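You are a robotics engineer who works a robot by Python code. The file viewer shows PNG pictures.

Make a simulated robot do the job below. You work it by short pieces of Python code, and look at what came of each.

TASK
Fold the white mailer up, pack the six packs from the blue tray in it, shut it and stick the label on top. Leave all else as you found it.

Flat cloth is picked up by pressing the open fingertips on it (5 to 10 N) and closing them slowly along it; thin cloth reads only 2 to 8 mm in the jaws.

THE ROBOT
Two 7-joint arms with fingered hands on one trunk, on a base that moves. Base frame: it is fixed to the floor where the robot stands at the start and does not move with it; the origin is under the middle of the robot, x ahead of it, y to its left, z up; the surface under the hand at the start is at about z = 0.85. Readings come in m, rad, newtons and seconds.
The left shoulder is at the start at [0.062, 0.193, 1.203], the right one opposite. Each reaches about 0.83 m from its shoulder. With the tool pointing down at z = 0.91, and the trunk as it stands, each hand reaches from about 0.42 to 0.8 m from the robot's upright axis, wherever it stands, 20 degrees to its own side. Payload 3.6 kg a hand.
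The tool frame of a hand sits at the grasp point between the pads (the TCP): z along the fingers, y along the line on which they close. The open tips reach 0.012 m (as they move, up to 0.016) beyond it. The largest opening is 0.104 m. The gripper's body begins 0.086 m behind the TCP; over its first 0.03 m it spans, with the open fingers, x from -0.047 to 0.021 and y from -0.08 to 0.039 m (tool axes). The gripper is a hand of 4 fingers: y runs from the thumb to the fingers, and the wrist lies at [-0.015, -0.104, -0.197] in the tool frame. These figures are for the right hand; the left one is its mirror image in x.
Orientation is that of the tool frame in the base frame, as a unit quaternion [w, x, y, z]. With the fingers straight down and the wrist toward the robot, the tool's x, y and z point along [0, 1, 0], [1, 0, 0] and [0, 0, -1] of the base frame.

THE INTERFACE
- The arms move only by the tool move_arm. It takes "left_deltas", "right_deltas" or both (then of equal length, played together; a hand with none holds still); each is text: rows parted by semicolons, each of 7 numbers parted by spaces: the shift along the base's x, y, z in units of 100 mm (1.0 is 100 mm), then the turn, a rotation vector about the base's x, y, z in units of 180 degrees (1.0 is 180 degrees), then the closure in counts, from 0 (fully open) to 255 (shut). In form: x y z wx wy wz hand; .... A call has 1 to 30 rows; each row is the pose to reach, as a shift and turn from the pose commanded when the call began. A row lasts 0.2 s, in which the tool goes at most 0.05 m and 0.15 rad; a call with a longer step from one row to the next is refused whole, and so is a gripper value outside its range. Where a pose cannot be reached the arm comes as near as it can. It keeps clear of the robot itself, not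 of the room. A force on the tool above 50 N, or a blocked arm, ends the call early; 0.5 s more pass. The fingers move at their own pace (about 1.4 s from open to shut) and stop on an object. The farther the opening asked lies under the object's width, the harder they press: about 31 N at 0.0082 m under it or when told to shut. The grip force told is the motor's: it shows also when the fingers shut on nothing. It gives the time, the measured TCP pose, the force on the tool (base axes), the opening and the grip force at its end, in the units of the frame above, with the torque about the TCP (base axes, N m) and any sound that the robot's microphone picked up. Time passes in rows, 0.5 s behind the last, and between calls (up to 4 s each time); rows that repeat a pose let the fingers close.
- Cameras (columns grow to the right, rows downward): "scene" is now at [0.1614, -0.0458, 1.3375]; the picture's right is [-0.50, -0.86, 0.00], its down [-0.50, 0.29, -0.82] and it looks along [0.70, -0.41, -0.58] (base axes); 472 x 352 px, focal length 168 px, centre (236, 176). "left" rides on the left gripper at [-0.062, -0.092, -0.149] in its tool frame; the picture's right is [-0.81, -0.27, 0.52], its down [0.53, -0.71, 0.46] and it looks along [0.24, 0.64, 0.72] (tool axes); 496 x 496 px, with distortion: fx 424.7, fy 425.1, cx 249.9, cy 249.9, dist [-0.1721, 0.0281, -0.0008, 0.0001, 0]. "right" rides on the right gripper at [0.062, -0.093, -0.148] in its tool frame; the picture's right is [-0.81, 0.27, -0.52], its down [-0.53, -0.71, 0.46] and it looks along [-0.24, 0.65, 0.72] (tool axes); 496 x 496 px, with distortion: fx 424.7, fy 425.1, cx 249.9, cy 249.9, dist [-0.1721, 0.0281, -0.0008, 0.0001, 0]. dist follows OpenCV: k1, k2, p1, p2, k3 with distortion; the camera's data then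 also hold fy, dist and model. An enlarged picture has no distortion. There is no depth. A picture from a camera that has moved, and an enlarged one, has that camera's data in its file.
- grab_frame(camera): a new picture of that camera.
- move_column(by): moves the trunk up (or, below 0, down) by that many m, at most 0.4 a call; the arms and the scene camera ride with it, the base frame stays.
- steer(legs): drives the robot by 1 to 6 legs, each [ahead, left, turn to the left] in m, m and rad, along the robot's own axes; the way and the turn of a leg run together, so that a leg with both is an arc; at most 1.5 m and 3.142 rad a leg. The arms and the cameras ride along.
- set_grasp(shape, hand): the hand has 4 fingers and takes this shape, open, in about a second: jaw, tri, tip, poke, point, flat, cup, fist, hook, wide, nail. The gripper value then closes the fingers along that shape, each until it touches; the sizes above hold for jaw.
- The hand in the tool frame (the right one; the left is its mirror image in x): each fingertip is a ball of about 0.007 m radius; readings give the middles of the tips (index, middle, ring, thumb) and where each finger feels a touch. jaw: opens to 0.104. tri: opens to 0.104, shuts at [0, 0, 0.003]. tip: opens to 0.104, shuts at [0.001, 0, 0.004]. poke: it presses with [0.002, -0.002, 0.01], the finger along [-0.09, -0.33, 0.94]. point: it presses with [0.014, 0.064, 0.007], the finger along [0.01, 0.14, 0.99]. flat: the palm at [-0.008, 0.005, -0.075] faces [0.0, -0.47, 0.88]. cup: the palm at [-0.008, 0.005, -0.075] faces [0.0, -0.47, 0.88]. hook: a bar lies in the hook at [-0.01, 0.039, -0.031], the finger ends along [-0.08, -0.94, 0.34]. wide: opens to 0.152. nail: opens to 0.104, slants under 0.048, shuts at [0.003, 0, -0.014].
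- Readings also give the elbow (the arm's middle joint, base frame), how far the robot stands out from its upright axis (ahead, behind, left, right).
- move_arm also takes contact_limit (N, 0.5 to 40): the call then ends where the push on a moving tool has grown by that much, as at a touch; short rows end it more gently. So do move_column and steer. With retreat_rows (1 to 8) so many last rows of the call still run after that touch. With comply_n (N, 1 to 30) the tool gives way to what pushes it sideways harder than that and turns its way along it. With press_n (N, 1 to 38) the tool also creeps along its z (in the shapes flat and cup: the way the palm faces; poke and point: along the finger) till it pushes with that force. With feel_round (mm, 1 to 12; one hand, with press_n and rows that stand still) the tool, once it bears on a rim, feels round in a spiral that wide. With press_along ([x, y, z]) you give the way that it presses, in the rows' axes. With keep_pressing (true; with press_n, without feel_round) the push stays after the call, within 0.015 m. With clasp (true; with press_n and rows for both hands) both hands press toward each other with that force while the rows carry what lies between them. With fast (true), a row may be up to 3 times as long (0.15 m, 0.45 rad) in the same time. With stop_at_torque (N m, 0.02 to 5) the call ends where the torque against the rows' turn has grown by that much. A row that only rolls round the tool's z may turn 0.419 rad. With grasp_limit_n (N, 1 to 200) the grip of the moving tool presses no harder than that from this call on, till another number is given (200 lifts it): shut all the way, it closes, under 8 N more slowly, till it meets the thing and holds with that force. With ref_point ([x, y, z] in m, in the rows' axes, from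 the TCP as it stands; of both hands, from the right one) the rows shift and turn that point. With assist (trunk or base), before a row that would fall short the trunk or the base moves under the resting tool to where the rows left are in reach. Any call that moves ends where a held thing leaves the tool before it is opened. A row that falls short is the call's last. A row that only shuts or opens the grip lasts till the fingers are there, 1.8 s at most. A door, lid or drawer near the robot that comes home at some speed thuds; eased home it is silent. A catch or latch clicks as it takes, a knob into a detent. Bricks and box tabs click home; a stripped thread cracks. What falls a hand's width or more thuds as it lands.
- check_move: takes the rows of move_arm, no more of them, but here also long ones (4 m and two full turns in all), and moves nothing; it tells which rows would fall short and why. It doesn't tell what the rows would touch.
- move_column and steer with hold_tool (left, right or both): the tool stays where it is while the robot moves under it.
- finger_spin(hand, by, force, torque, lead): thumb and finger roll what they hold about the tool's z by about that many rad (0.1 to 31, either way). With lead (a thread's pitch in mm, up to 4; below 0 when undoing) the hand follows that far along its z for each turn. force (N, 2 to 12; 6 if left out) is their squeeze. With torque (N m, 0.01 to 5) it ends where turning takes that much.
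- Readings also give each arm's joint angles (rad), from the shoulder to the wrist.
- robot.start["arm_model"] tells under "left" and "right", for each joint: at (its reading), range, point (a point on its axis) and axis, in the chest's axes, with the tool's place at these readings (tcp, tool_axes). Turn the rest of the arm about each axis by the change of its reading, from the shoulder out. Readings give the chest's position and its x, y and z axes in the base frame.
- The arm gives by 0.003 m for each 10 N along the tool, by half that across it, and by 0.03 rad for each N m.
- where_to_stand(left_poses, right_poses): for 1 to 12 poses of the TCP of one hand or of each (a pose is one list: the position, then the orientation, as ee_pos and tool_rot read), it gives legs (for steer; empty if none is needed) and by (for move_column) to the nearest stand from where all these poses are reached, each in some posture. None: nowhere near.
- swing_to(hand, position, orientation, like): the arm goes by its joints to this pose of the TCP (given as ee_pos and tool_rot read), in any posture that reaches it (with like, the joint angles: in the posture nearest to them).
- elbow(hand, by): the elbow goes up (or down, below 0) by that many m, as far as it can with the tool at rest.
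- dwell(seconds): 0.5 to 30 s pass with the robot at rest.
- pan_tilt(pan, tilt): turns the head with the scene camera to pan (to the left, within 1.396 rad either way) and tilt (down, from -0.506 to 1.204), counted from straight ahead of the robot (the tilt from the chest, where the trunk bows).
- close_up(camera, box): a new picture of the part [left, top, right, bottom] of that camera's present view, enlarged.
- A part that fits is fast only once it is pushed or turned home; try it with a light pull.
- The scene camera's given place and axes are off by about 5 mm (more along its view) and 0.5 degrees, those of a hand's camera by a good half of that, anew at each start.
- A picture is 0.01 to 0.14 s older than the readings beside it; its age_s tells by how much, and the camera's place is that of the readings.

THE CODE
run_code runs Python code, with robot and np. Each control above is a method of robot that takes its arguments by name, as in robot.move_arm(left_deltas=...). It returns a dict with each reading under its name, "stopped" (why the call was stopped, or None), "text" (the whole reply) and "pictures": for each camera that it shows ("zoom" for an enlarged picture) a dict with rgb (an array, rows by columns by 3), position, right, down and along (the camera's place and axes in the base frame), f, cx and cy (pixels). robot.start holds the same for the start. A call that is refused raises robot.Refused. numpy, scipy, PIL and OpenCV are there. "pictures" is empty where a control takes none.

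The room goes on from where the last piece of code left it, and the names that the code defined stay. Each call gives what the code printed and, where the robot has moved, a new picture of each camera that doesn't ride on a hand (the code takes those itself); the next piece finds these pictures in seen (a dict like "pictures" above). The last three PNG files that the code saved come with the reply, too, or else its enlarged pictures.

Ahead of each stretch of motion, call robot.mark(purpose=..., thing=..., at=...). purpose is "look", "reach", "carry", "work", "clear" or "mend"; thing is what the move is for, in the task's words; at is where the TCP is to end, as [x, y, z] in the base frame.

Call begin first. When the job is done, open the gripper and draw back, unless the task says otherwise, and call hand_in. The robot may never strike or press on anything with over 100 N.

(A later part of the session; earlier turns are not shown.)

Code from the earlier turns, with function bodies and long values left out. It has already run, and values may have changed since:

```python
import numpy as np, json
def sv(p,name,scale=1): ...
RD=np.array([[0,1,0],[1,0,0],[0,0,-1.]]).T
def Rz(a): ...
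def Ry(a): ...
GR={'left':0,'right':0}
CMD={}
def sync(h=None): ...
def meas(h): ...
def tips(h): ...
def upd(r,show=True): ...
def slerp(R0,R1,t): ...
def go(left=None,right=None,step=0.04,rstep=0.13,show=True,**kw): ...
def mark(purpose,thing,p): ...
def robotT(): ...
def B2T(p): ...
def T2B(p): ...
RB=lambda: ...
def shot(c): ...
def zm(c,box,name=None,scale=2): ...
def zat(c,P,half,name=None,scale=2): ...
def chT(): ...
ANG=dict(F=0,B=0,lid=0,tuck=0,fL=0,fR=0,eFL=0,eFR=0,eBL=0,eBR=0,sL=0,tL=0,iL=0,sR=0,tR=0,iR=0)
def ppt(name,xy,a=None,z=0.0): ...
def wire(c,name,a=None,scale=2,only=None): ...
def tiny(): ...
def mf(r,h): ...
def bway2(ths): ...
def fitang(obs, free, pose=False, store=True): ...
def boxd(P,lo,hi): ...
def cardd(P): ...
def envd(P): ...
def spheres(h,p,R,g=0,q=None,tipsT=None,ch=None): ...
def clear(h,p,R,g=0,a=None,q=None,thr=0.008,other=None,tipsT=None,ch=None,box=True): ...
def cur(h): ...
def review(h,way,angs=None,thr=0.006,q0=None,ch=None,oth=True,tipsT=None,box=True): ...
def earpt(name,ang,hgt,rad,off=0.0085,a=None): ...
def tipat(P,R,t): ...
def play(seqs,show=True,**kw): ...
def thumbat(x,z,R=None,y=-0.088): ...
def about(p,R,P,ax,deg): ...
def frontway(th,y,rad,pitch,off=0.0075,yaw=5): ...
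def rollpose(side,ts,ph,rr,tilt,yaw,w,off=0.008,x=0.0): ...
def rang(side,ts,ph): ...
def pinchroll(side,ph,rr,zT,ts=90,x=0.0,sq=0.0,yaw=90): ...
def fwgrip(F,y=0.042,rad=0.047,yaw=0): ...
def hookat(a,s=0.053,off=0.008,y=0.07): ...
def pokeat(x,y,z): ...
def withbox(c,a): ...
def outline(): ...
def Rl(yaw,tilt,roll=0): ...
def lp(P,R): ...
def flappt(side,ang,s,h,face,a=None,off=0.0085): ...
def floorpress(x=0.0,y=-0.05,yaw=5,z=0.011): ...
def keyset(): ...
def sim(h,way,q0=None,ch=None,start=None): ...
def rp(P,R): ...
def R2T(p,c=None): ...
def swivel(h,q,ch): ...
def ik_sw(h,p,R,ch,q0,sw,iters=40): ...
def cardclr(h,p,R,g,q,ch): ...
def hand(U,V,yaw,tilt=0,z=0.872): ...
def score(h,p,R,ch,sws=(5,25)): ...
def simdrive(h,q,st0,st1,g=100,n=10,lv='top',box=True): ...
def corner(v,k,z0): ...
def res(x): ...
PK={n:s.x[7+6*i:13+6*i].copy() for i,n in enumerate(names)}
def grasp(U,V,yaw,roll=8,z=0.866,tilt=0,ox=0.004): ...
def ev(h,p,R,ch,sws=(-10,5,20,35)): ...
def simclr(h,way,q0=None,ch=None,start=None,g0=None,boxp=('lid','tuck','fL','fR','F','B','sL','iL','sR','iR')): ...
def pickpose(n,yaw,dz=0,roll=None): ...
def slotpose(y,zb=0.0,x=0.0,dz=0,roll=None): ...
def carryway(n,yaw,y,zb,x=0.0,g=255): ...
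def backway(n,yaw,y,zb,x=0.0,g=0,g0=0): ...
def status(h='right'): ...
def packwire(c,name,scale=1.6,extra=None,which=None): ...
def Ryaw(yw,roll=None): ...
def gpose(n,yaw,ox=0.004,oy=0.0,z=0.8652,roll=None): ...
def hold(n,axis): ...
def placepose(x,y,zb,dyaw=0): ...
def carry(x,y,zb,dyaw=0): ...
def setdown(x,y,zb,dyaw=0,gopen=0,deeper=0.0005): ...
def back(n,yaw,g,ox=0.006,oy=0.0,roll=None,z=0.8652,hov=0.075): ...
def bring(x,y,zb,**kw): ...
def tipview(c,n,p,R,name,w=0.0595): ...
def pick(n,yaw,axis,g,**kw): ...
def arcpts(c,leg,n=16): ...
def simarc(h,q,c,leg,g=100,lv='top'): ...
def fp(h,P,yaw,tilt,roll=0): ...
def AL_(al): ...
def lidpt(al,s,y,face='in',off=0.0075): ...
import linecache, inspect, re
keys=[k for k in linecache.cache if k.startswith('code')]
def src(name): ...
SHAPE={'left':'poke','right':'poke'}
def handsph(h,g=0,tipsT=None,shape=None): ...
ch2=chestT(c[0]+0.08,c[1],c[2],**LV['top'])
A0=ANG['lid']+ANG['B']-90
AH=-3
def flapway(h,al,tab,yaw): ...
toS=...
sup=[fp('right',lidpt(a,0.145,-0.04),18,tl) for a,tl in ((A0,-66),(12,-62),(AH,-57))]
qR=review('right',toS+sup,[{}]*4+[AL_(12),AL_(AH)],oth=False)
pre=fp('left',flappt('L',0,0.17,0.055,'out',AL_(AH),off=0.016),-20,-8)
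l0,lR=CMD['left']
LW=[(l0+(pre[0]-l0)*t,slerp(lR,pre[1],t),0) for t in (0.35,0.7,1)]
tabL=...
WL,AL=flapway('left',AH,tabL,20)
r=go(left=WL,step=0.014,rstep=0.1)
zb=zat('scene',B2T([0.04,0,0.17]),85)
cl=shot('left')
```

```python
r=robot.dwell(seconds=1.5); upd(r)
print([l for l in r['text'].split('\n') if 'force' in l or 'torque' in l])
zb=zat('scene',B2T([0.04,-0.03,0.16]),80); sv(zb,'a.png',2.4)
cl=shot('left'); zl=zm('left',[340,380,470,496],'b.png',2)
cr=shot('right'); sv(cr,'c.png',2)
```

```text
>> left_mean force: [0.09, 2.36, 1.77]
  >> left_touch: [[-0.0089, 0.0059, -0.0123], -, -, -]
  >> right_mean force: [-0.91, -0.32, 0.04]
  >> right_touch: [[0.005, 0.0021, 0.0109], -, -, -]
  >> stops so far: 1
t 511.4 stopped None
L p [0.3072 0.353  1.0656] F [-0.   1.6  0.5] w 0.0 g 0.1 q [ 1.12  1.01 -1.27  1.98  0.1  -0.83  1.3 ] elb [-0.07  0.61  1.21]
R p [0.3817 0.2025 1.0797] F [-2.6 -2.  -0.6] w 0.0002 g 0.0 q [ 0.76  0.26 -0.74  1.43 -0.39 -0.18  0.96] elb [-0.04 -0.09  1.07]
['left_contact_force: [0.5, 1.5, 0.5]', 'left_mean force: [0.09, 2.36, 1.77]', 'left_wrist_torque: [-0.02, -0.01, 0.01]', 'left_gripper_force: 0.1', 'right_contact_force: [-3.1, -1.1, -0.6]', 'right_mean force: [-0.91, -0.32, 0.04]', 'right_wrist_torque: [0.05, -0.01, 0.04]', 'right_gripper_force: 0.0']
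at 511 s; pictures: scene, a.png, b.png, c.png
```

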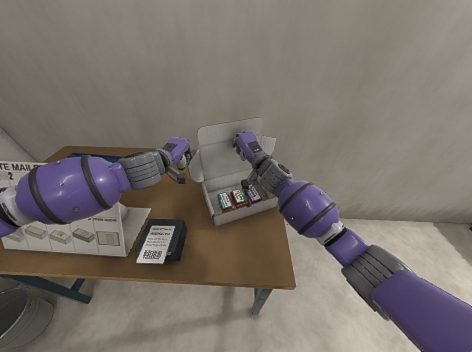

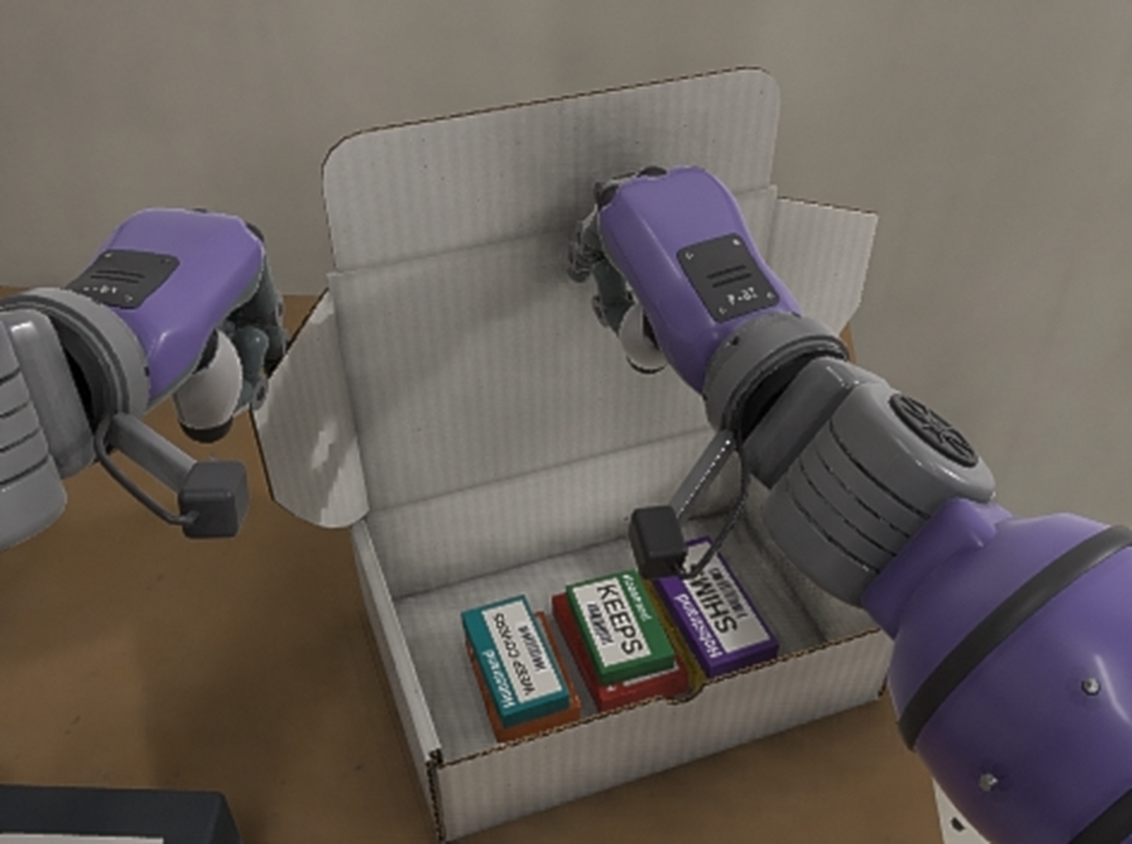

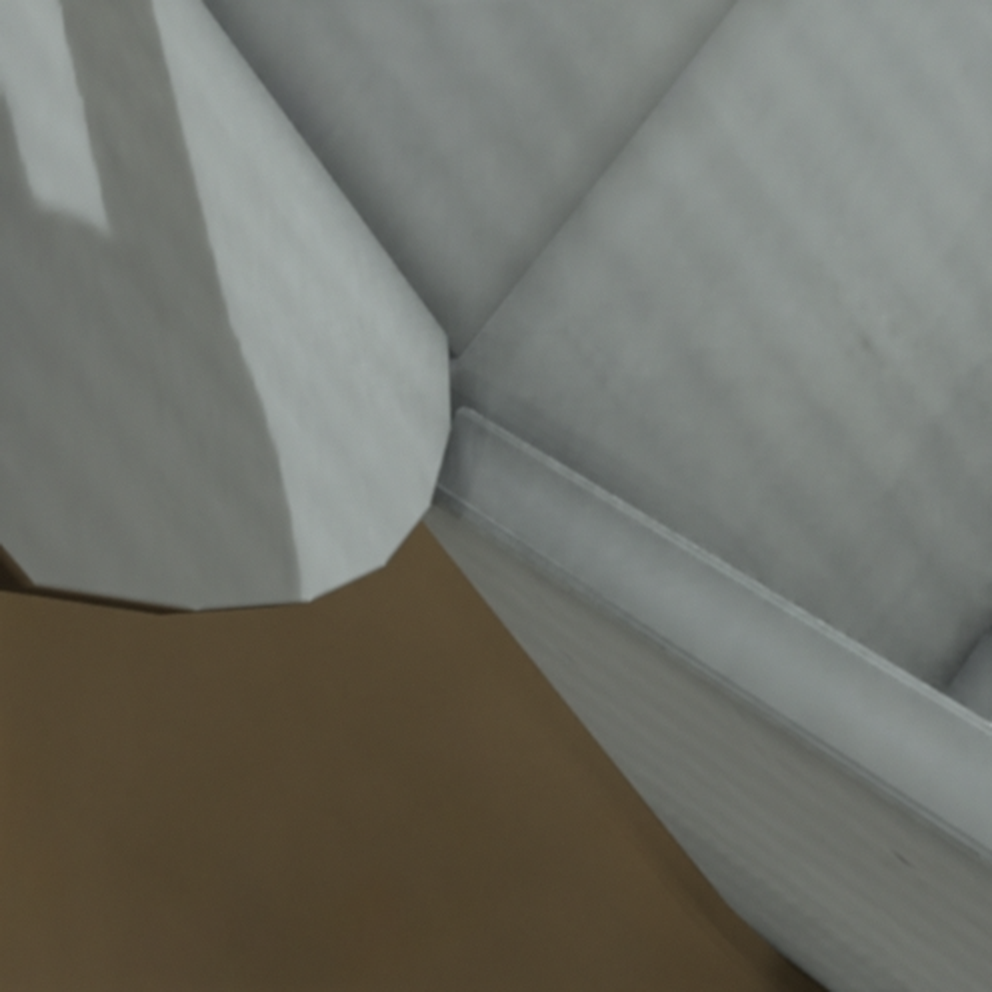

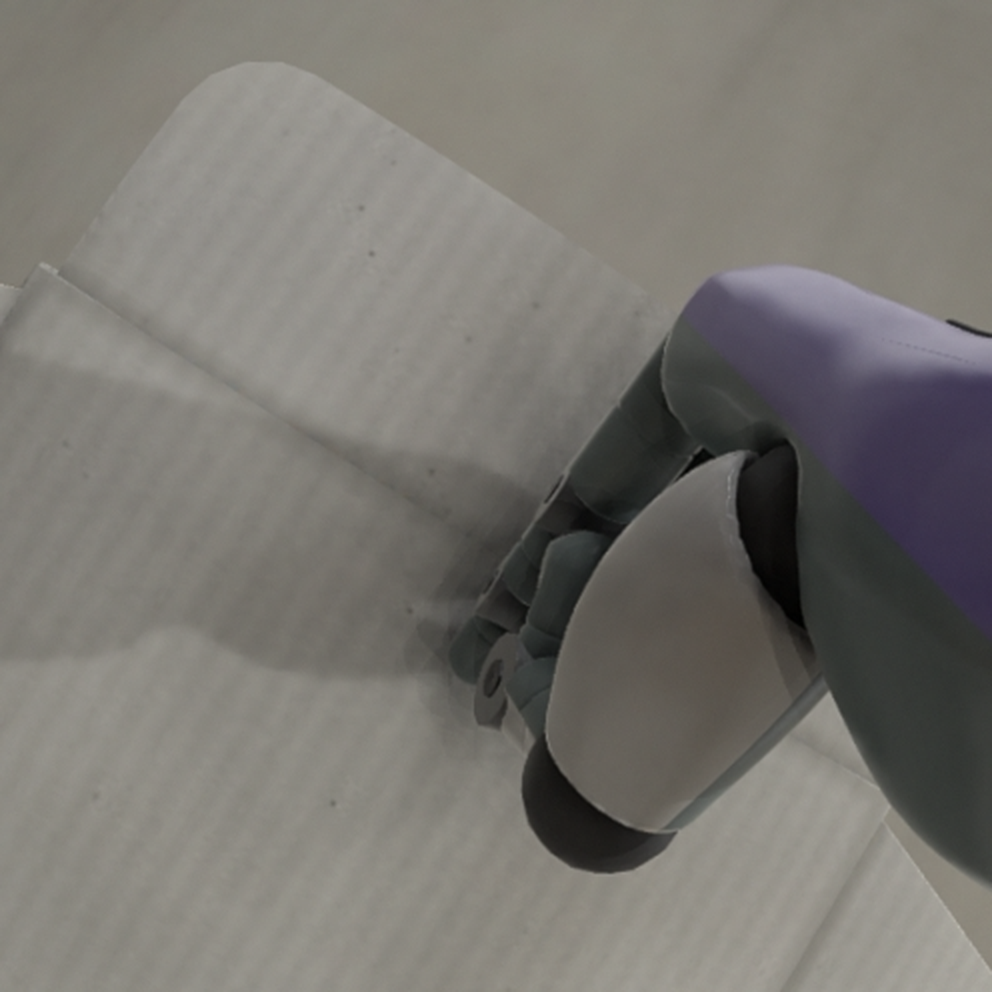

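```python
obs=[(zb,443,841,2.4,'sL',(-.088,.1336),-0.003),(zb,884,692,2.4,'sR',(-.088,-.1336),-0.003),(zb,432,767,2.4,'F',(-.1652,.13),-0.003),(zb,330,273,2.4,'lid',(.338,.1224),0),(zb,776,187,2.4,'lid',(.338,-.1224),0),(zb,879,213,2.4,'fR',(.305,-.1916),0),(zb,252,410,2.4,'fL',(.305,.1916),0),(zb,272,497,2.4,'fL',(.239,.1916),0),(zb,367,513,2.4,'B',(.1652,.125),0),
(cl,510,438,2,'lid',(.338,.1224),0),(cl,526,738,2,'fL',(.305,.1916),0),(cl,695,919,2,'fL',(.239,.1916),0),(cr,45,266,2,'lid',(.338,.1224),0),(cr,888,805,2,'lid',(.338,-.1224),0)]
ANG['fL']=45; withbox((0.3,0.175),24)
fitang(obs,['F','lid','fR','fL'],pose=True)
wire(zb,'a.png',scale=2.4); wire(cl,'b.png',scale=2)
print(T2B(tips('left')[0]),T2B(tips('right')[0]))
print(B2T([[-.09,-.137,0],[.09,-.137,0],[.09,.137,0],[-.09,.137,0]]).round(3))
print(PK)
```

```text
{'F': 85.1, 'lid': 3.9, 'fR': 1.6, 'fL': 41.0} [314.8 178.4  24.1] res px [ 2.7  3.9  8.8  2.7  3.6  0.6  2.1  6.9  3.3 27.6 12.3  2.2 20.5 18.7]
[0.0663 0.159  0.2102] [ 0.074  -0.0031  0.2254]
[[0.289 0.017 0.853]
 [0.453 0.09  0.853]
 [0.341 0.34  0.853]
 [0.177 0.267 0.853]]
{'yel': array([  0.3305,   0.2864, -14.2661,   0.0895,   0.0499,   0.0169,   0.853 ]), 'ora': array([  0.3601,   0.4027, -14.2661,   0.0746,   0.0488,   0.0146,   0.853 ]), 'teal': array([  0.3603,   0.4037, -14.2661,   0.08  ,   0.0402,   0.0118,   0.8676]), 'grn': array([  0.3448,   0.3426, -14.2661,   0.0701,   0.0445,   0.0121,   0.87  ]), 'red': array([  0.3453,   0.3445, -14.2661,   0.0843,   0.0542,   0.017 ,   0.853 ]), 'pur': array([  0.3308,   0.2874, -14.2661,   0.0954,   0.0429,   0.0131,   0.87  ])}
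at 511 s; pictures: a.png, b.png
```

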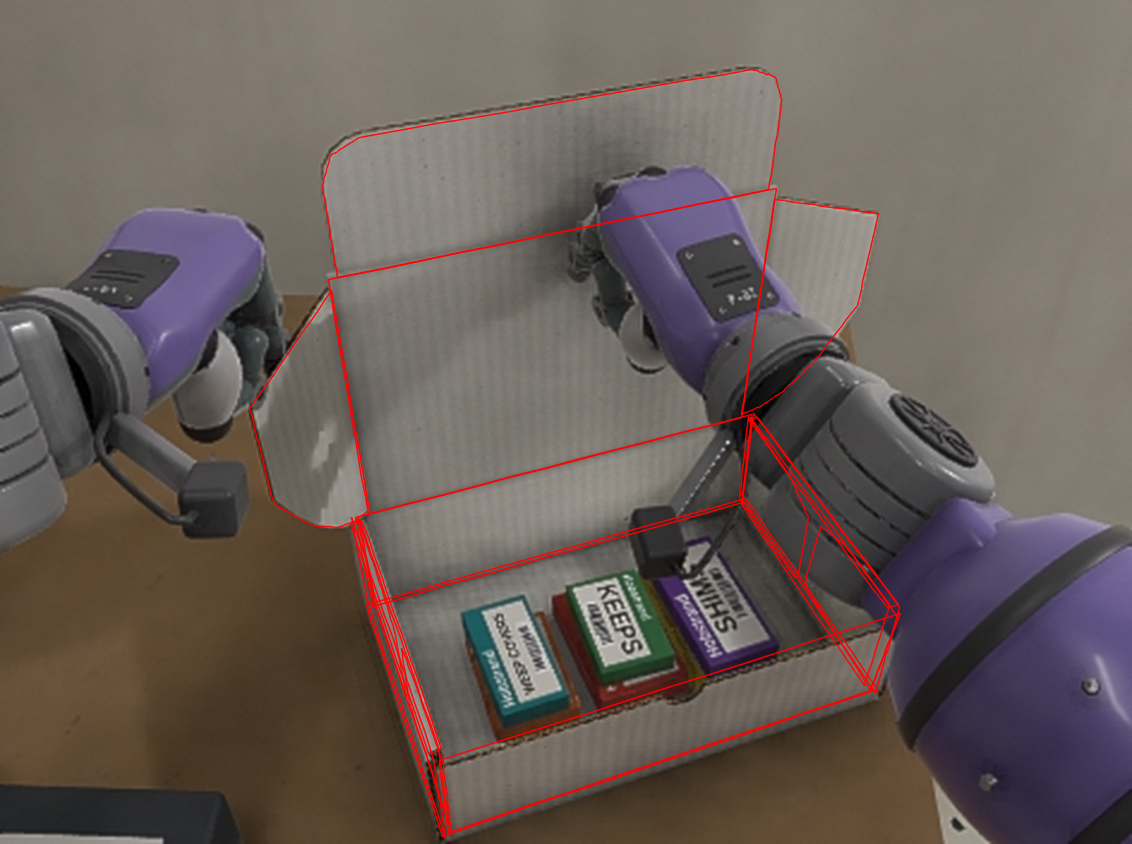

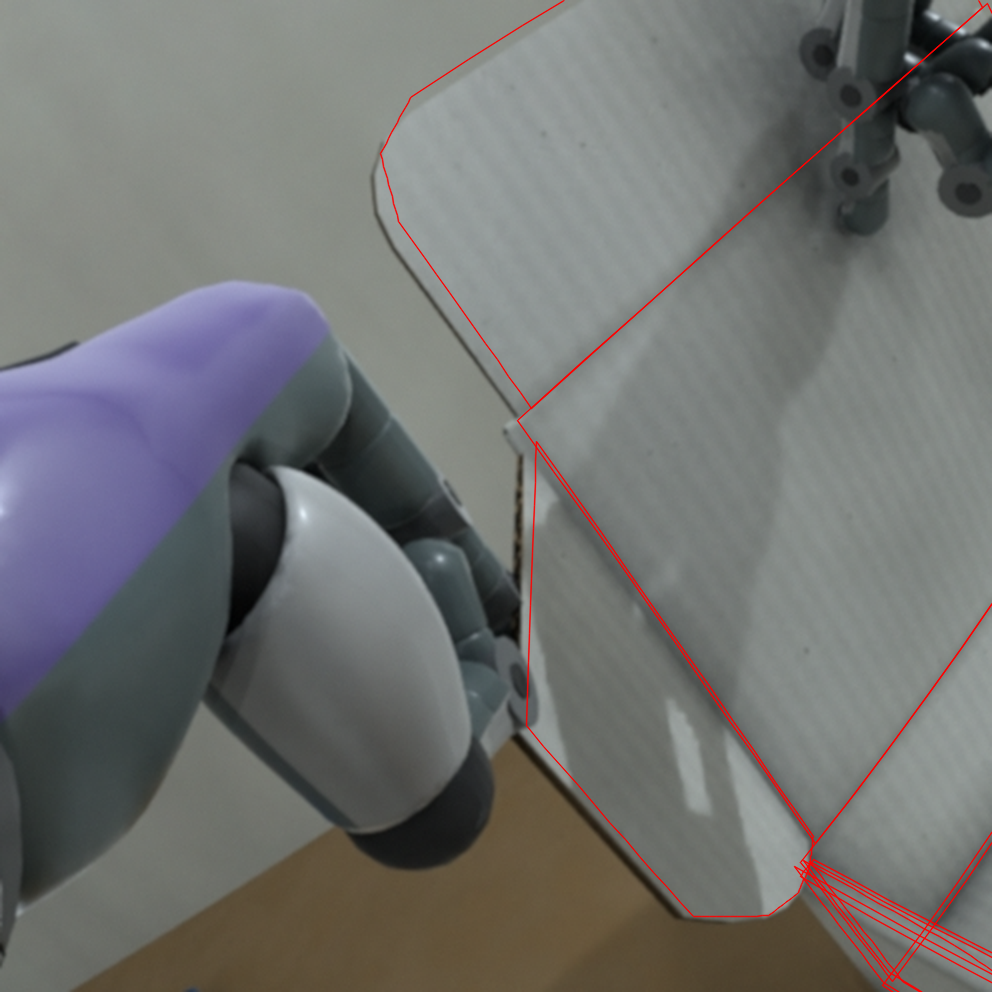

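```python
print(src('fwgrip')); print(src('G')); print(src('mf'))
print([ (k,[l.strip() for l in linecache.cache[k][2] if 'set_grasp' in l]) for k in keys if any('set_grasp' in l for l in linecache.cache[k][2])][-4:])
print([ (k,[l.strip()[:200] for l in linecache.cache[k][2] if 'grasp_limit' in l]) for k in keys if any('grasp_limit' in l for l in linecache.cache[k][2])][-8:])
tiny()
```

```text
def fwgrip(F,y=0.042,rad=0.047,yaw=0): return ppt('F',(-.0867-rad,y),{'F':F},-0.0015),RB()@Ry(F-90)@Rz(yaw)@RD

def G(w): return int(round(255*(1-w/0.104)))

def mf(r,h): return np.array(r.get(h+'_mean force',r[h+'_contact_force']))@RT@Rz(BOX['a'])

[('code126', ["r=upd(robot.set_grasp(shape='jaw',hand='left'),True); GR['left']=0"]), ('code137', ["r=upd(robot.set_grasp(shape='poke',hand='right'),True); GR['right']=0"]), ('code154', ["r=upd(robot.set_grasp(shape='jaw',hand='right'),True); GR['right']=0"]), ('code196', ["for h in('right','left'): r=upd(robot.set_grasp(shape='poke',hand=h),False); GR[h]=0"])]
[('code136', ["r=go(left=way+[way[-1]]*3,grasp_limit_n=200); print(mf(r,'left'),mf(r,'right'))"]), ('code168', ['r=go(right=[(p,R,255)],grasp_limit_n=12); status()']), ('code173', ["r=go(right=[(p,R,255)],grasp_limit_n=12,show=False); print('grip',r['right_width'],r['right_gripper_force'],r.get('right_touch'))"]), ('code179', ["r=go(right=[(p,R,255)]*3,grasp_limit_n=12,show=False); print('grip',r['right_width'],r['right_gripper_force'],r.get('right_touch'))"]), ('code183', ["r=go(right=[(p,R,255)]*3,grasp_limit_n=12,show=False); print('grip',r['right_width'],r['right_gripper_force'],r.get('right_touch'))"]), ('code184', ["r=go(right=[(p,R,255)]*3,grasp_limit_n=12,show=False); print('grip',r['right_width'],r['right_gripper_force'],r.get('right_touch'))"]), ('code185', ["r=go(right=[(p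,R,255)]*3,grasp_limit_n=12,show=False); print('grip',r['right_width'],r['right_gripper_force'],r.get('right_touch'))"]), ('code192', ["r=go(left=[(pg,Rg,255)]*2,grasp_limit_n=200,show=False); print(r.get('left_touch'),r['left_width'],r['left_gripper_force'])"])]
at 511 s; pictures: none.png
```

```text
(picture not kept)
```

```python
sync()
AH=10
RW=[fp('right',B2T([0.03,-0.015,0.232]),6,-56),fp('right',B2T([-0.02,-0.025,0.28]),5,-45),fp('right',B2T([-0.012,-0.03,0.345]),3,-28)]
qR=review('right',RW,[{**AL_(18),'fL':15}]*3,oth=False)
def tuckgrip(h,al,y,r=0.035,yaw=0,tilt=-25,up=0):
    P=ppt('tuck',(.335+r+up,y),{**AL_(al),'tuck':0},-0.0015); R=RB()@Rz(yaw)@Ry(tilt)@RD
    return P-R@np.array([0,0,0.003]),R
pg,Rg=tuckgrip('right',AH,-0.03,yaw=-3)
SHAPE['right']='jaw'
qR2=review('right',[(RW[-1][0],RW[-1][1],0),(tuckgrip('right',AH,-0.03,up=0.055)[0],Rg,100),(pg,Rg,130),(pg,Rg,250)],[AL_(AH)]*4,oth=False,q0=qR)
oth=spheres('right',pg,Rg,250,qR2); SHAPE['right']='poke'
print(qR2.round(2))
# left: let go, then the later fold
tabL=[(13,0.165,0.056,0.016,0,-12),(13,0.134,0.056,0.0125,0,-12),(15,0.134,0.056,0.007,0,-13),(30,0.134,0.056,0.007,0,-16),(45,0.133,0.056,0.007,0,-19),(60,0.133,0.056,0.007,0,-22),(75,0.132,0.056,0.007,0,-26),(90,0.131,0.056,0.007,0,-31),(105,0.128,0.056,0.007,0,-37),(120,0.124,0.056,0.007,0,-45),(135,0.12,0.055,0.007,0,-53),(150,0.117,0.055,0.007,0,-59),(165,0.115,0.055,0.007,0,-63),(178,0.115,0.055,0.007,0,-65)]
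for yw in (22,30):
    WL,AL=flapway('left',AH,tabL,yw); print('yaw',yw)
    qL=review('left',WL,AL,oth=oth,thr=0.004)
tiny()
```

```text
0 [ 0.028 -0.017  0.235] m0.82  {'lid:index': 6, 'lid:indexTip': -1, 'tuck:index': 2, 'tuck:indexTip': 0}
1 [-0.021 -0.027  0.283] m0.54  {}
2 [-0.012 -0.032  0.348] m0.63  {}
0 [-0.012 -0.032  0.348] m0.63  {}
1 [ 0.042 -0.03   0.336] m0.87  {}
2 [ 0.051 -0.03   0.281] m0.85  {}
3 [ 0.051 -0.03   0.281] m0.85  {'tuck:index': 2, 'tuck:indexTip': 0, 'tuck:middle': 3, 'tuck:middleTip': -1, 'tuck:ring': 1, 'tuck:ringTip': -2, 'tuck:thumb': 3, 'tuck:thumbTip': 0}
[ 1.36  0.45 -1.21  1.58  0.51 -0.95  0.85]
yaw 22
0 [0.065 0.183 0.243] m0.60  {}
1 [0.067 0.182 0.212] m0.63  {}
2 [0.06  0.18  0.211] m0.59  {'fL:index': 4, 'fL:indexTip': 0}
3 [0.045 0.177 0.209] m0.51  {'fL:index': 3, 'fL:indexTip': 0}
4 [0.033 0.17  0.205] m0.46  {'fL:index': 2, 'fL:indexTip': 0}
5 [0.022 0.16  0.203] m0.42  {'fL:index': 1, 'fL:indexTip': 0}
6 [0.014 0.147 0.201] m0.40  {'fL:index': 0, 'fL:indexTip': 0}
7 [0.01  0.133 0.199] m0.40  {'fL:index': 0, 'fL:indexTip': 0}
8 [0.01  0.118 0.196] m0.44  {'fL:index': 1, 'fL:indexTip': 0}
9 [0.014 0.104 0.193] m0.51  {'fL:index': 3, 'fL:indexTip': 0}
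10 [0.022 0.092 0.19 ] m0.61  {'fL:indexTip': 0}
11 [0.032 0.082 0.189] m0.72  {'fL:indexTip': 0}
12 [0.045 0.074 0.189] m0.76  {'fL:indexTip': 0}
13 [0.057 0.07  0.191] m0.78  {'lid:indexTip': 2, 'fL:indexTip': 0}
yaw 30
0 [0.065 0.182 0.243] m0.62  {}
1 [0.067 0.182 0.212] m0.65  {}
2 [0.06  0.18  0.211] m0.61  {'fL:index': 3, 'fL:indexTip': 0}
3 [0.046 0.177 0.209] m0.53  {'fL:index': 2, 'fL:indexTip': 0}
4 [0.033 0.17  0.205] m0.47  {'fL:index': 1, 'fL:indexTip': 0}
5 [0.022 0.16  0.203] m0.43  {'fL:index': 1, 'fL:indexTip': 0}
6 [0.015 0.147 0.201] m0.41  {'fL:index': 1, 'fL:indexTip': 0}
7 [0.011 0.133 0.199] m0.40  {'fL:index': 1, 'fL:indexTip': 0}
8 [0.011 0.118 0.196] m0.43  {'fL:index': 2, 'fL:indexTip': 0}
9 [0.014 0.104 0.193] m0.50  {'fL:index': 3, 'fL:indexTip': 0}
10 [0.023 0.092 0.19 ] m0.60  {'fL:indexTip': 0}
11 [0.033 0.082 0.189] m0.71  {'fL:indexTip': 0}
12 [0.045 0.074 0.189] m0.81  {'fL:indexTip': 0}
13 [0.057 0.071 0.191] m0.87  {'lid:indexTip': 2, 'fL:indexTip': 0}
at 511 s; pictures: none.png
```

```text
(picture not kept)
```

```python
WL,AL=flapway('left',AH,tabL,25)
l0,lR=CMD['left']
LW=[(B2T([0.074,0.172,0.219]),slerp(lR,WL[0][1],0.3),0),(B2T([0.073,0.181,0.238]),slerp(lR,WL[0][1],0.7),0),(WL[0][0]+RB()@[0.004,0,0],WL[0][1],0)]
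mark('mend','white mailer',RW[-1][0])
r=go(left=LW,right=RW,step=0.03,show=False)
if not r.get('bad'):
    r=upd(robot.set_grasp(shape='jaw',hand='right'),True); GR['right']=0; SHAPE['right']='jaw'
ANG.update(AL_(AH)); ANG['fL']=13
zb=zat('scene',B2T([0.04,0.0,0.16]),85); wire(zb,'a.png',scale=2.4)
cl=shot('left'); wire(cl,'b.png',scale=2); cr=shot('right'); wire(cr,'c.png',scale=2)
```

```text
>> stops so far: 1
t 514.5 stopped None
L p [0.3019 0.3718 1.096 ] F [0.1 0.1 1.3] w 0.0 g 0.0 q [ 1.39  0.96 -1.31  1.9   0.69 -1.11  1.04] elb [-0.04  0.6   1.25]
R p [0.3179 0.1439 1.1988] F [ 0.5  0.3 -1. ] w 0.0946 g 0.1 q [ 1.39  0.65 -1.12  1.88  0.66 -1.    0.79] elb [ 0.02 -0.19  1.24]
at 518 s; pictures: scene, a.png, b.png, c.png
```

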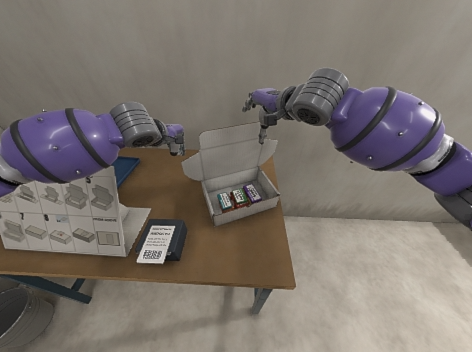

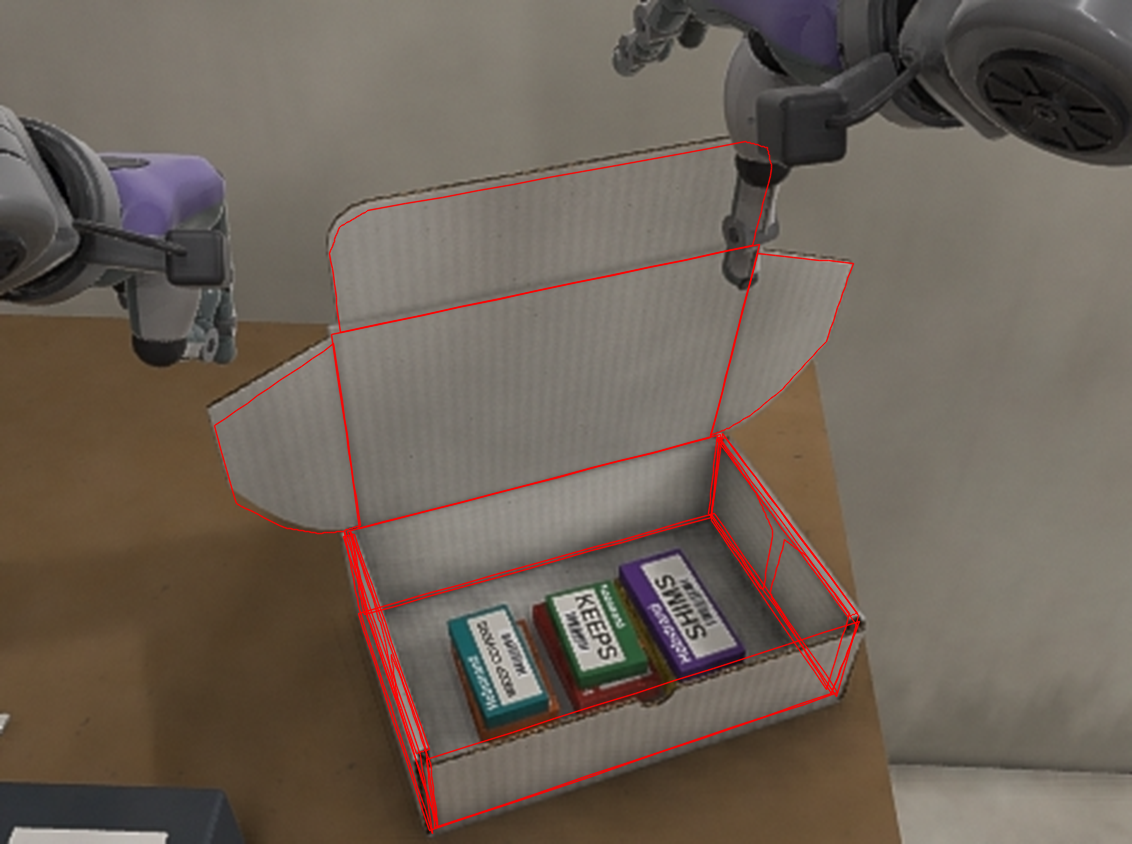

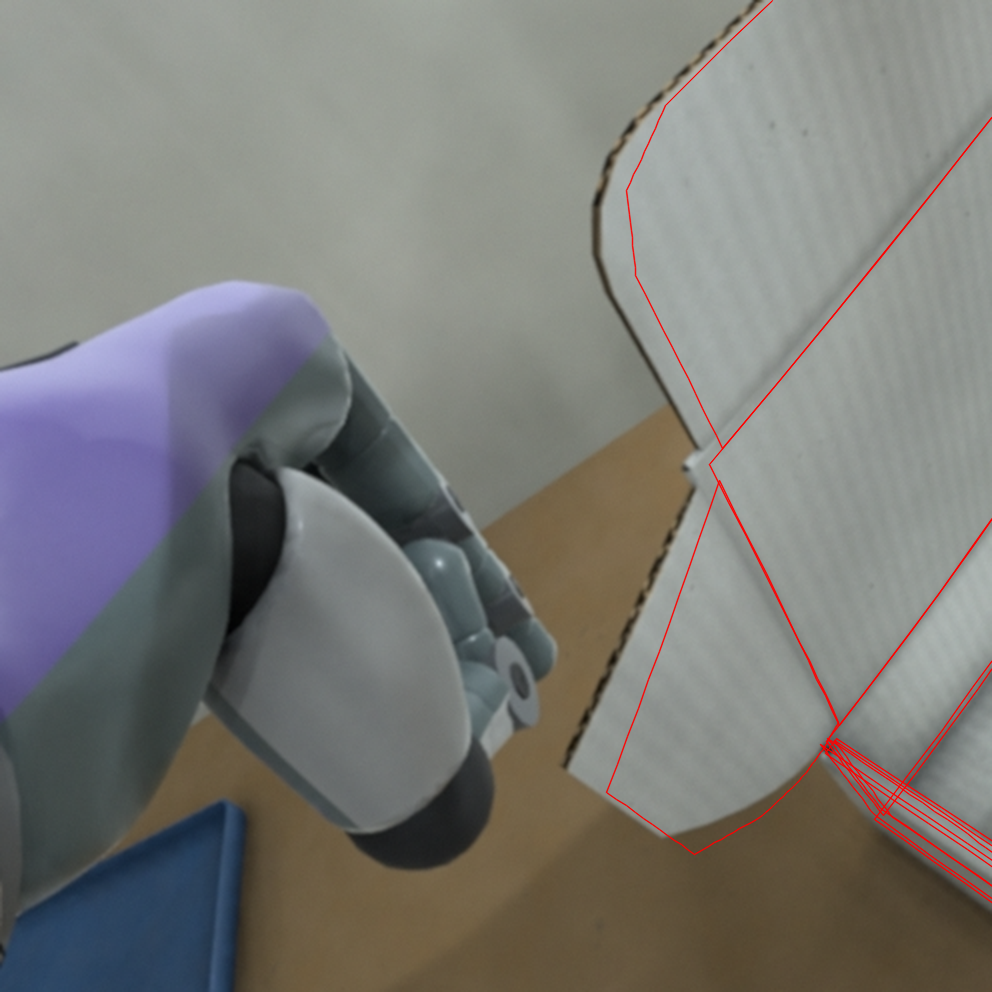

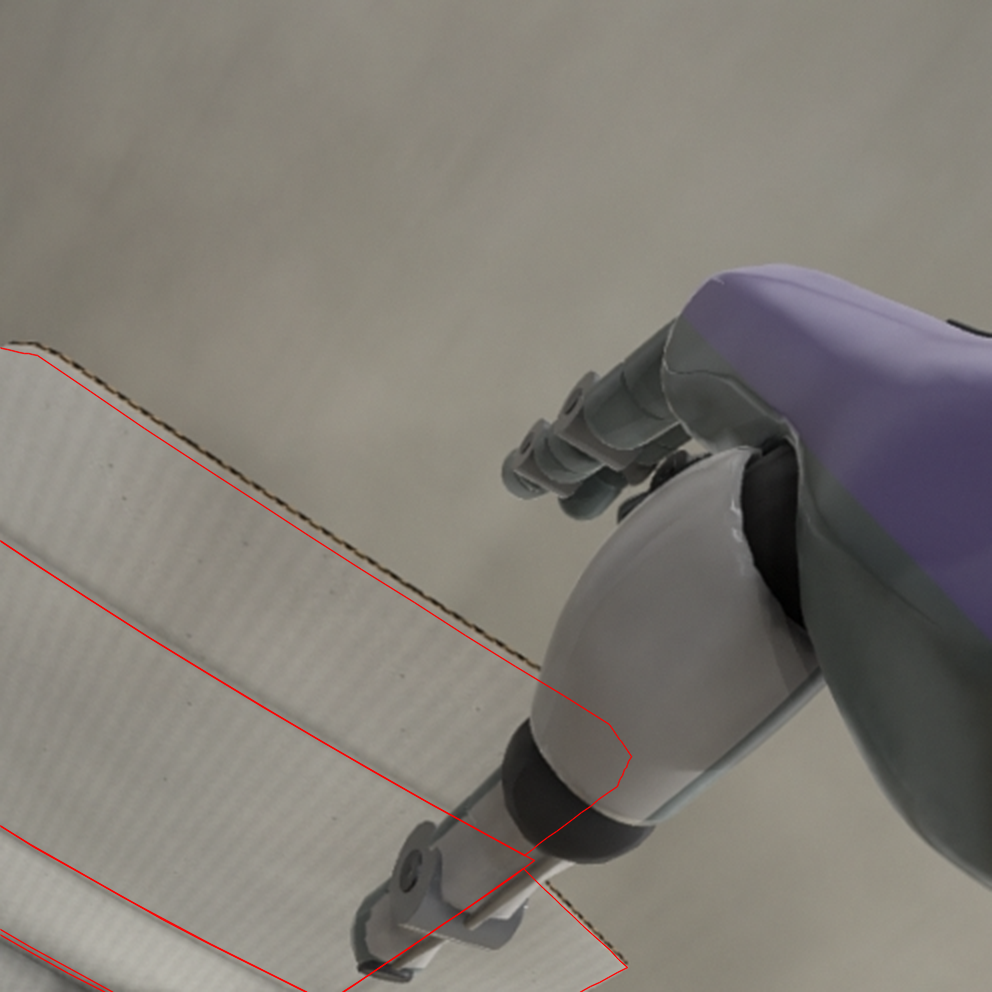

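```python
obs=[(zb,432,834,2.4,'sL',(-.088,.1336),-0.003),(zb,840,697,2.4,'sR',(-.088,-.1336),-0.003),(zb,329,327,2.4,'lid',(.338,.1254),0),(zb,853,263,2.4,'fR',(.305,-.1916),0),(zb,210,410,2.4,'fL',(.305,.1916),0),(zb,234,491,2.4,'fL',(.239,.1916),0),
(cl,693,459,2,'lid',(.338,.1254),0),(cl,568,769,2,'fL',(.305,.1916),0),(cl,668,834,2,'fL',(.239,.1916),0),(cr,626,966,2,'fR',(.305,-.1916),0)]
fitang(obs,['lid','fR','fL'],pose=True)
AH=ANG['lid']+ANG['B']-90; print(AH)
pg,Rg=tuckgrip('right',AH,-0.03,yaw=-4)
way=[(tuckgrip('right',AH,-0.03,up=0.052)[0],Rg,90),(pg,Rg,170)]
review('right',way); print(simclr('right',way)[1])
mark('reach','white mailer',pg)
r=go(right=way,step=0.02,show=False)
if not r.get('bad'): r=go(right=[(pg,Rg,255)]*2,grasp_limit_n=200)
zb=zat('scene',B2T([0.04,0.0,0.16]),85); wire(zb,'a.png',scale=2.4)
cl=shot('left'); wire(cl,'b.png',scale=2); cr=shot('right'); wire(cr,'c.png',scale=2)
```

```text
{'lid': 10.1, 'fR': 3.1, 'fL': 4.8} [314.8 177.3  24.3] res px [1.6 2.8 3.1 0.6 1.9 2.9 1.3 4.5 0.5 2.9]
9.101756140429814
0 [ 0.046 -0.03   0.333] m0.85  {}
1 [ 0.054 -0.03   0.282] m0.83  {}
{'m': 0.71, 'e': 0.0, 'sw': -22, 'tuck': (13, 'ringTip')}
  >> left_mean force: [-0.16, -0.12, -0.12]
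  >> right_mean force: [-0.03, -0.56, 0.2]
  >> right_touch: [[0.0058, -0.0013, 0.002], [-0.0115, -0.001, 0.0018], [-0.0277, 0.0003, -0.0008], [0.0006, -0.0042, 0.0037]]
  >> right joints allow a turn about the tool's z of: [2.094, -1.745]
  >> stops so far: 1
t 523.8 stopped None
L p [0.3023 0.3714 1.0964] F [ 0.2 -1.3 -1.1] w 0.0 g 0.0 q [ 1.39  0.96 -1.31  1.9   0.69 -1.11  1.03] elb [-0.04  0.6   1.26]
R p [0.3775 0.1727 1.1325] F [ 0.9 -0.8  0.5] w 0.0003 g 31.0 q [ 1.36  0.43 -1.2   1.55  0.5  -0.96  0.84] elb [ 0.05 -0.13  1.22]
at 524 s; pictures: scene, a.png, b.png, c.png
```

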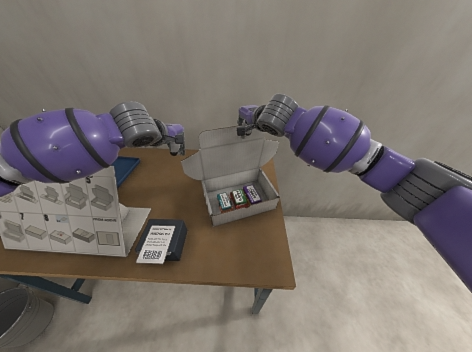

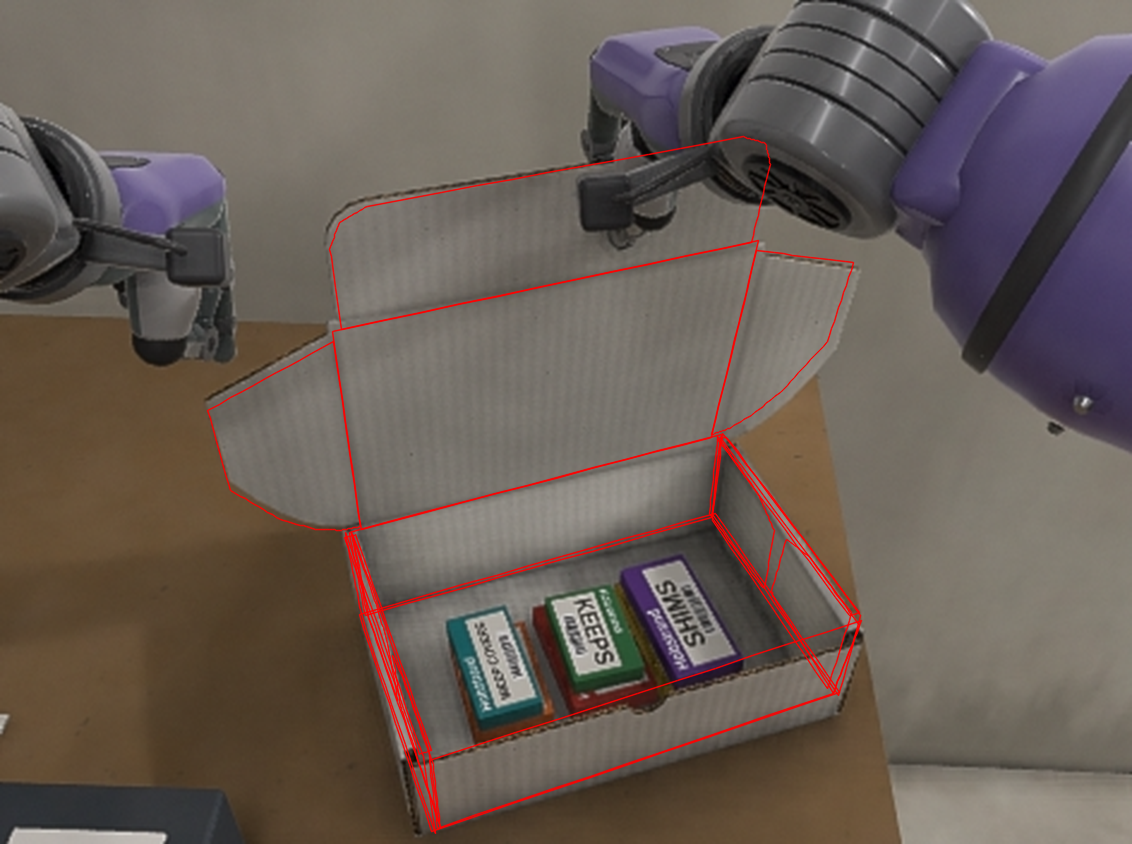

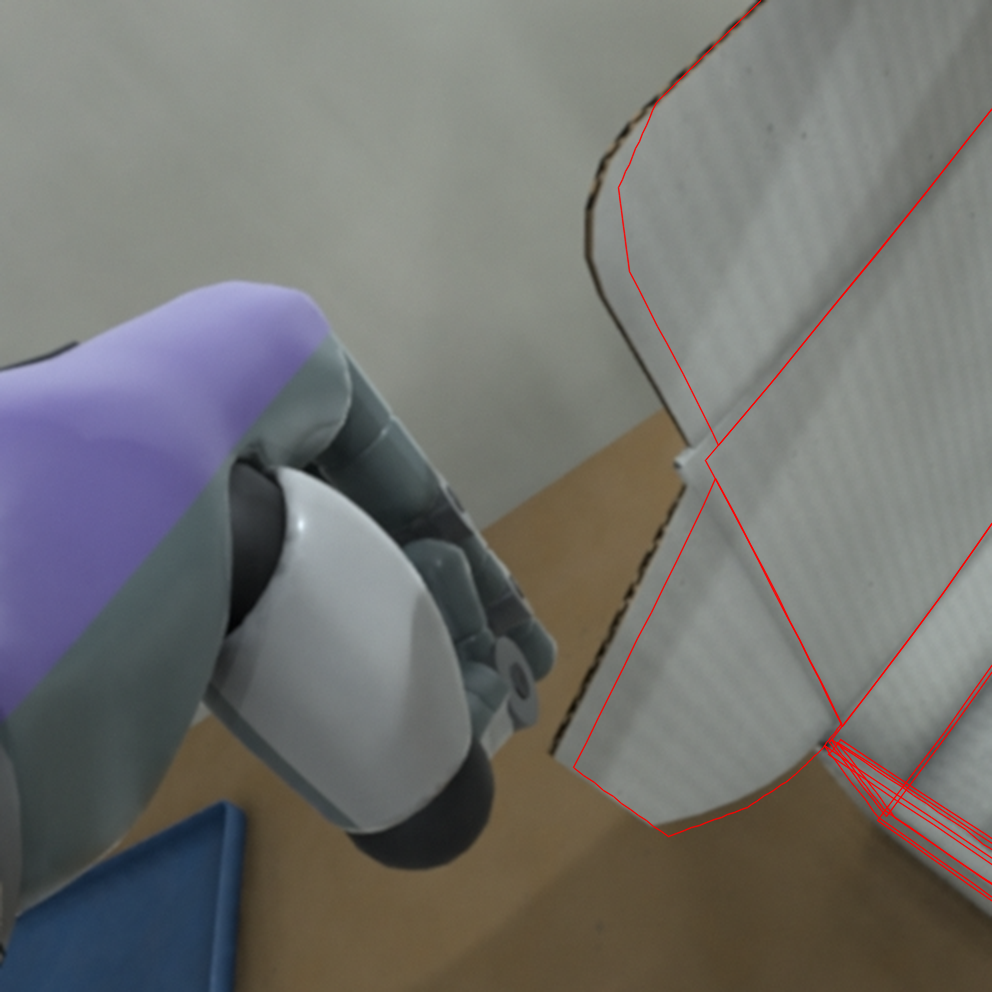

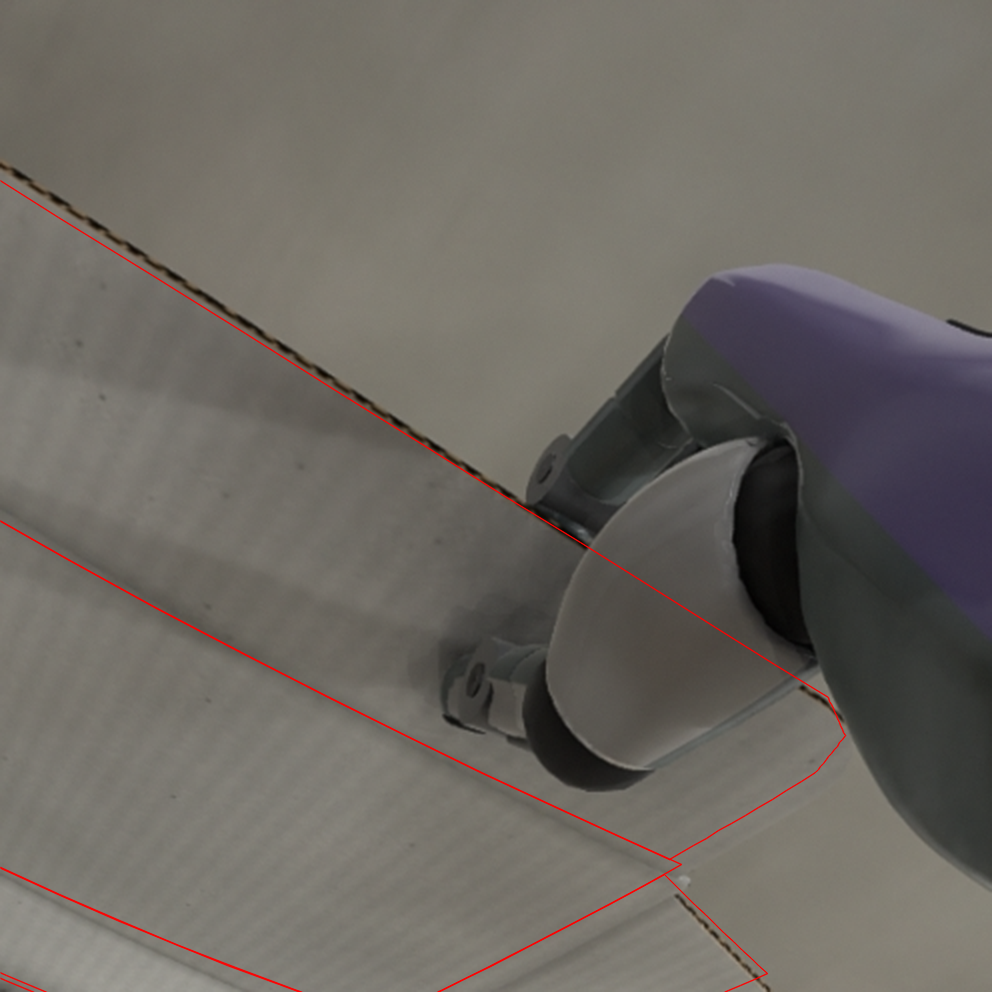

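```python
obs=[(zb,416,834,2.4,'sL',(-.088,.1336),-0.003),(zb,840,715,2.4,'sR',(-.088,-.1336),-0.003),(zb,328,323,2.4,'lid',(.338,.1254),0),(zb,860,269,2.4,'fR',(.305,-.1916),0),(zb,207,401,2.4,'fL',(.305,.1916),0),(zb,231,486,2.4,'fL',(.239,.1916),0),
(cl,683,457,2,'lid',(.338,.1254),0),(cl,556,754,2,'fL',(.305,.1916),0),(cl,658,824,2,'fL',(.239,.1916),0),(cr,684,879,2,'lid',(.338,-.1254),0)]
fitang(obs,['lid','fR','fL'],pose=True)
AH=ANG['lid']+ANG['B']-90; print(AH)
tabL=[(5,0.158,0.056,0.014,0,-12),(5,0.134,0.056,0.0125,0,-12),(7,0.134,0.056,0.007,0,-12),(20,0.134,0.056,0.007,0,-14),(33,0.134,0.056,0.007,0,-16),(46,0.133,0.056,0.007,0,-19),(60,0.133,0.056,0.007,0,-22),(75,0.132,0.056,0.007,0,-26),(90,0.131,0.056,0.007,0,-31),(105,0.128,0.056,0.007,0,-37),(120,0.124,0.056,0.007,0,-45),(135,0.12,0.055,0.007,0,-53),(150,0.117,0.055,0.007,0,-59),(165,0.115,0.055,0.007,0,-63),(178,0.115,0.055,0.007,0,-65)]
WL,AL=flapway('left',AH,tabL,25)
review('left',WL[:9],AL[:9],thr=0.005)
mark('work','white mailer',WL[8][0])
r=go(left=WL[:9]+[WL[8]]*2,step=0.014,rstep=0.1); print(mf(r,'left'),mf(r,'right'))
ANG['fL']=90
zb=zat('scene',B2T([0.04,0.0,0.16]),85); wire(zb,'a.png',scale=2.4)
cl=shot('left'); wire(cl,'b.png',scale=2)
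```

```text
{'lid': 9.5, 'fR': 2.2, 'fL': 4.9} [311.  178.5  22. ] res px [ 2.7  7.6  4.5  0.6  2.   1.9  3.5  1.6  1.1 17. ]
8.423724293824932
0 [0.077 0.181 0.238] m0.68  {}
1 [0.079 0.181 0.214] m0.70  {}
2 [0.071 0.181 0.213] m0.67  {'fL:index': 4, 'fL:indexTip': 0}
3 [0.059 0.18  0.211] m0.60  {'fL:index': 3, 'fL:indexTip': 0}
4 [0.046 0.176 0.209] m0.54  {'fL:index': 2, 'fL:indexTip': 0}
5 [0.035 0.169 0.207] m0.48  {'fL:index': 1, 'fL:indexTip': 0}
6 [0.026 0.16  0.205] m0.44  {'fL:index': 1, 'fL:indexTip': 0}
7 [0.018 0.147 0.203] m0.42  {'fL:index': 0, 'fL:indexTip': 0}
8 [0.014 0.133 0.201] m0.41  {'fL:index': 1, 'fL:indexTip': 0}
  >> left_mean force: [0.08, 1.95, 1.14]
  >> left_touch: [[-0.0068, 0.0096, -0.0074], -, -, -]
  >> right_mean force: [-0.54, -1.67, -0.29]
  >> right_touch: [[0.0054, -0.0014, 0.0019], [-0.0128, -0.0009, 0.002], [-0.0271, -0.0001, -0.0002], [0.0002, -0.0051, 0.0031]]
  >> left joints allow a turn about the tool's z of: [1.222, -1.222]
  >> stops so far: 1
t 527.1 stopped None
L p [0.2737 0.3048 1.0544] F [-0.6  1.5  0.8] w 0.0 g 0.1 q [ 1.1   0.9  -1.34  2.1  -0.05 -1.13  1.43] elb [-0.05  0.58  1.19]
R p [0.3764 0.1719 1.1331] F [ 1.  -2.4  0.3] w 0.0003 g 30.8 q [ 1.35  0.43 -1.2   1.55  0.5  -0.96  0.84] elb [ 0.05 -0.13  1.22]
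[0.1926 1.9421 1.14  ] [-0.6356 -1.636  -0.29  ]
at 527 s; pictures: scene, a.png, b.png
```

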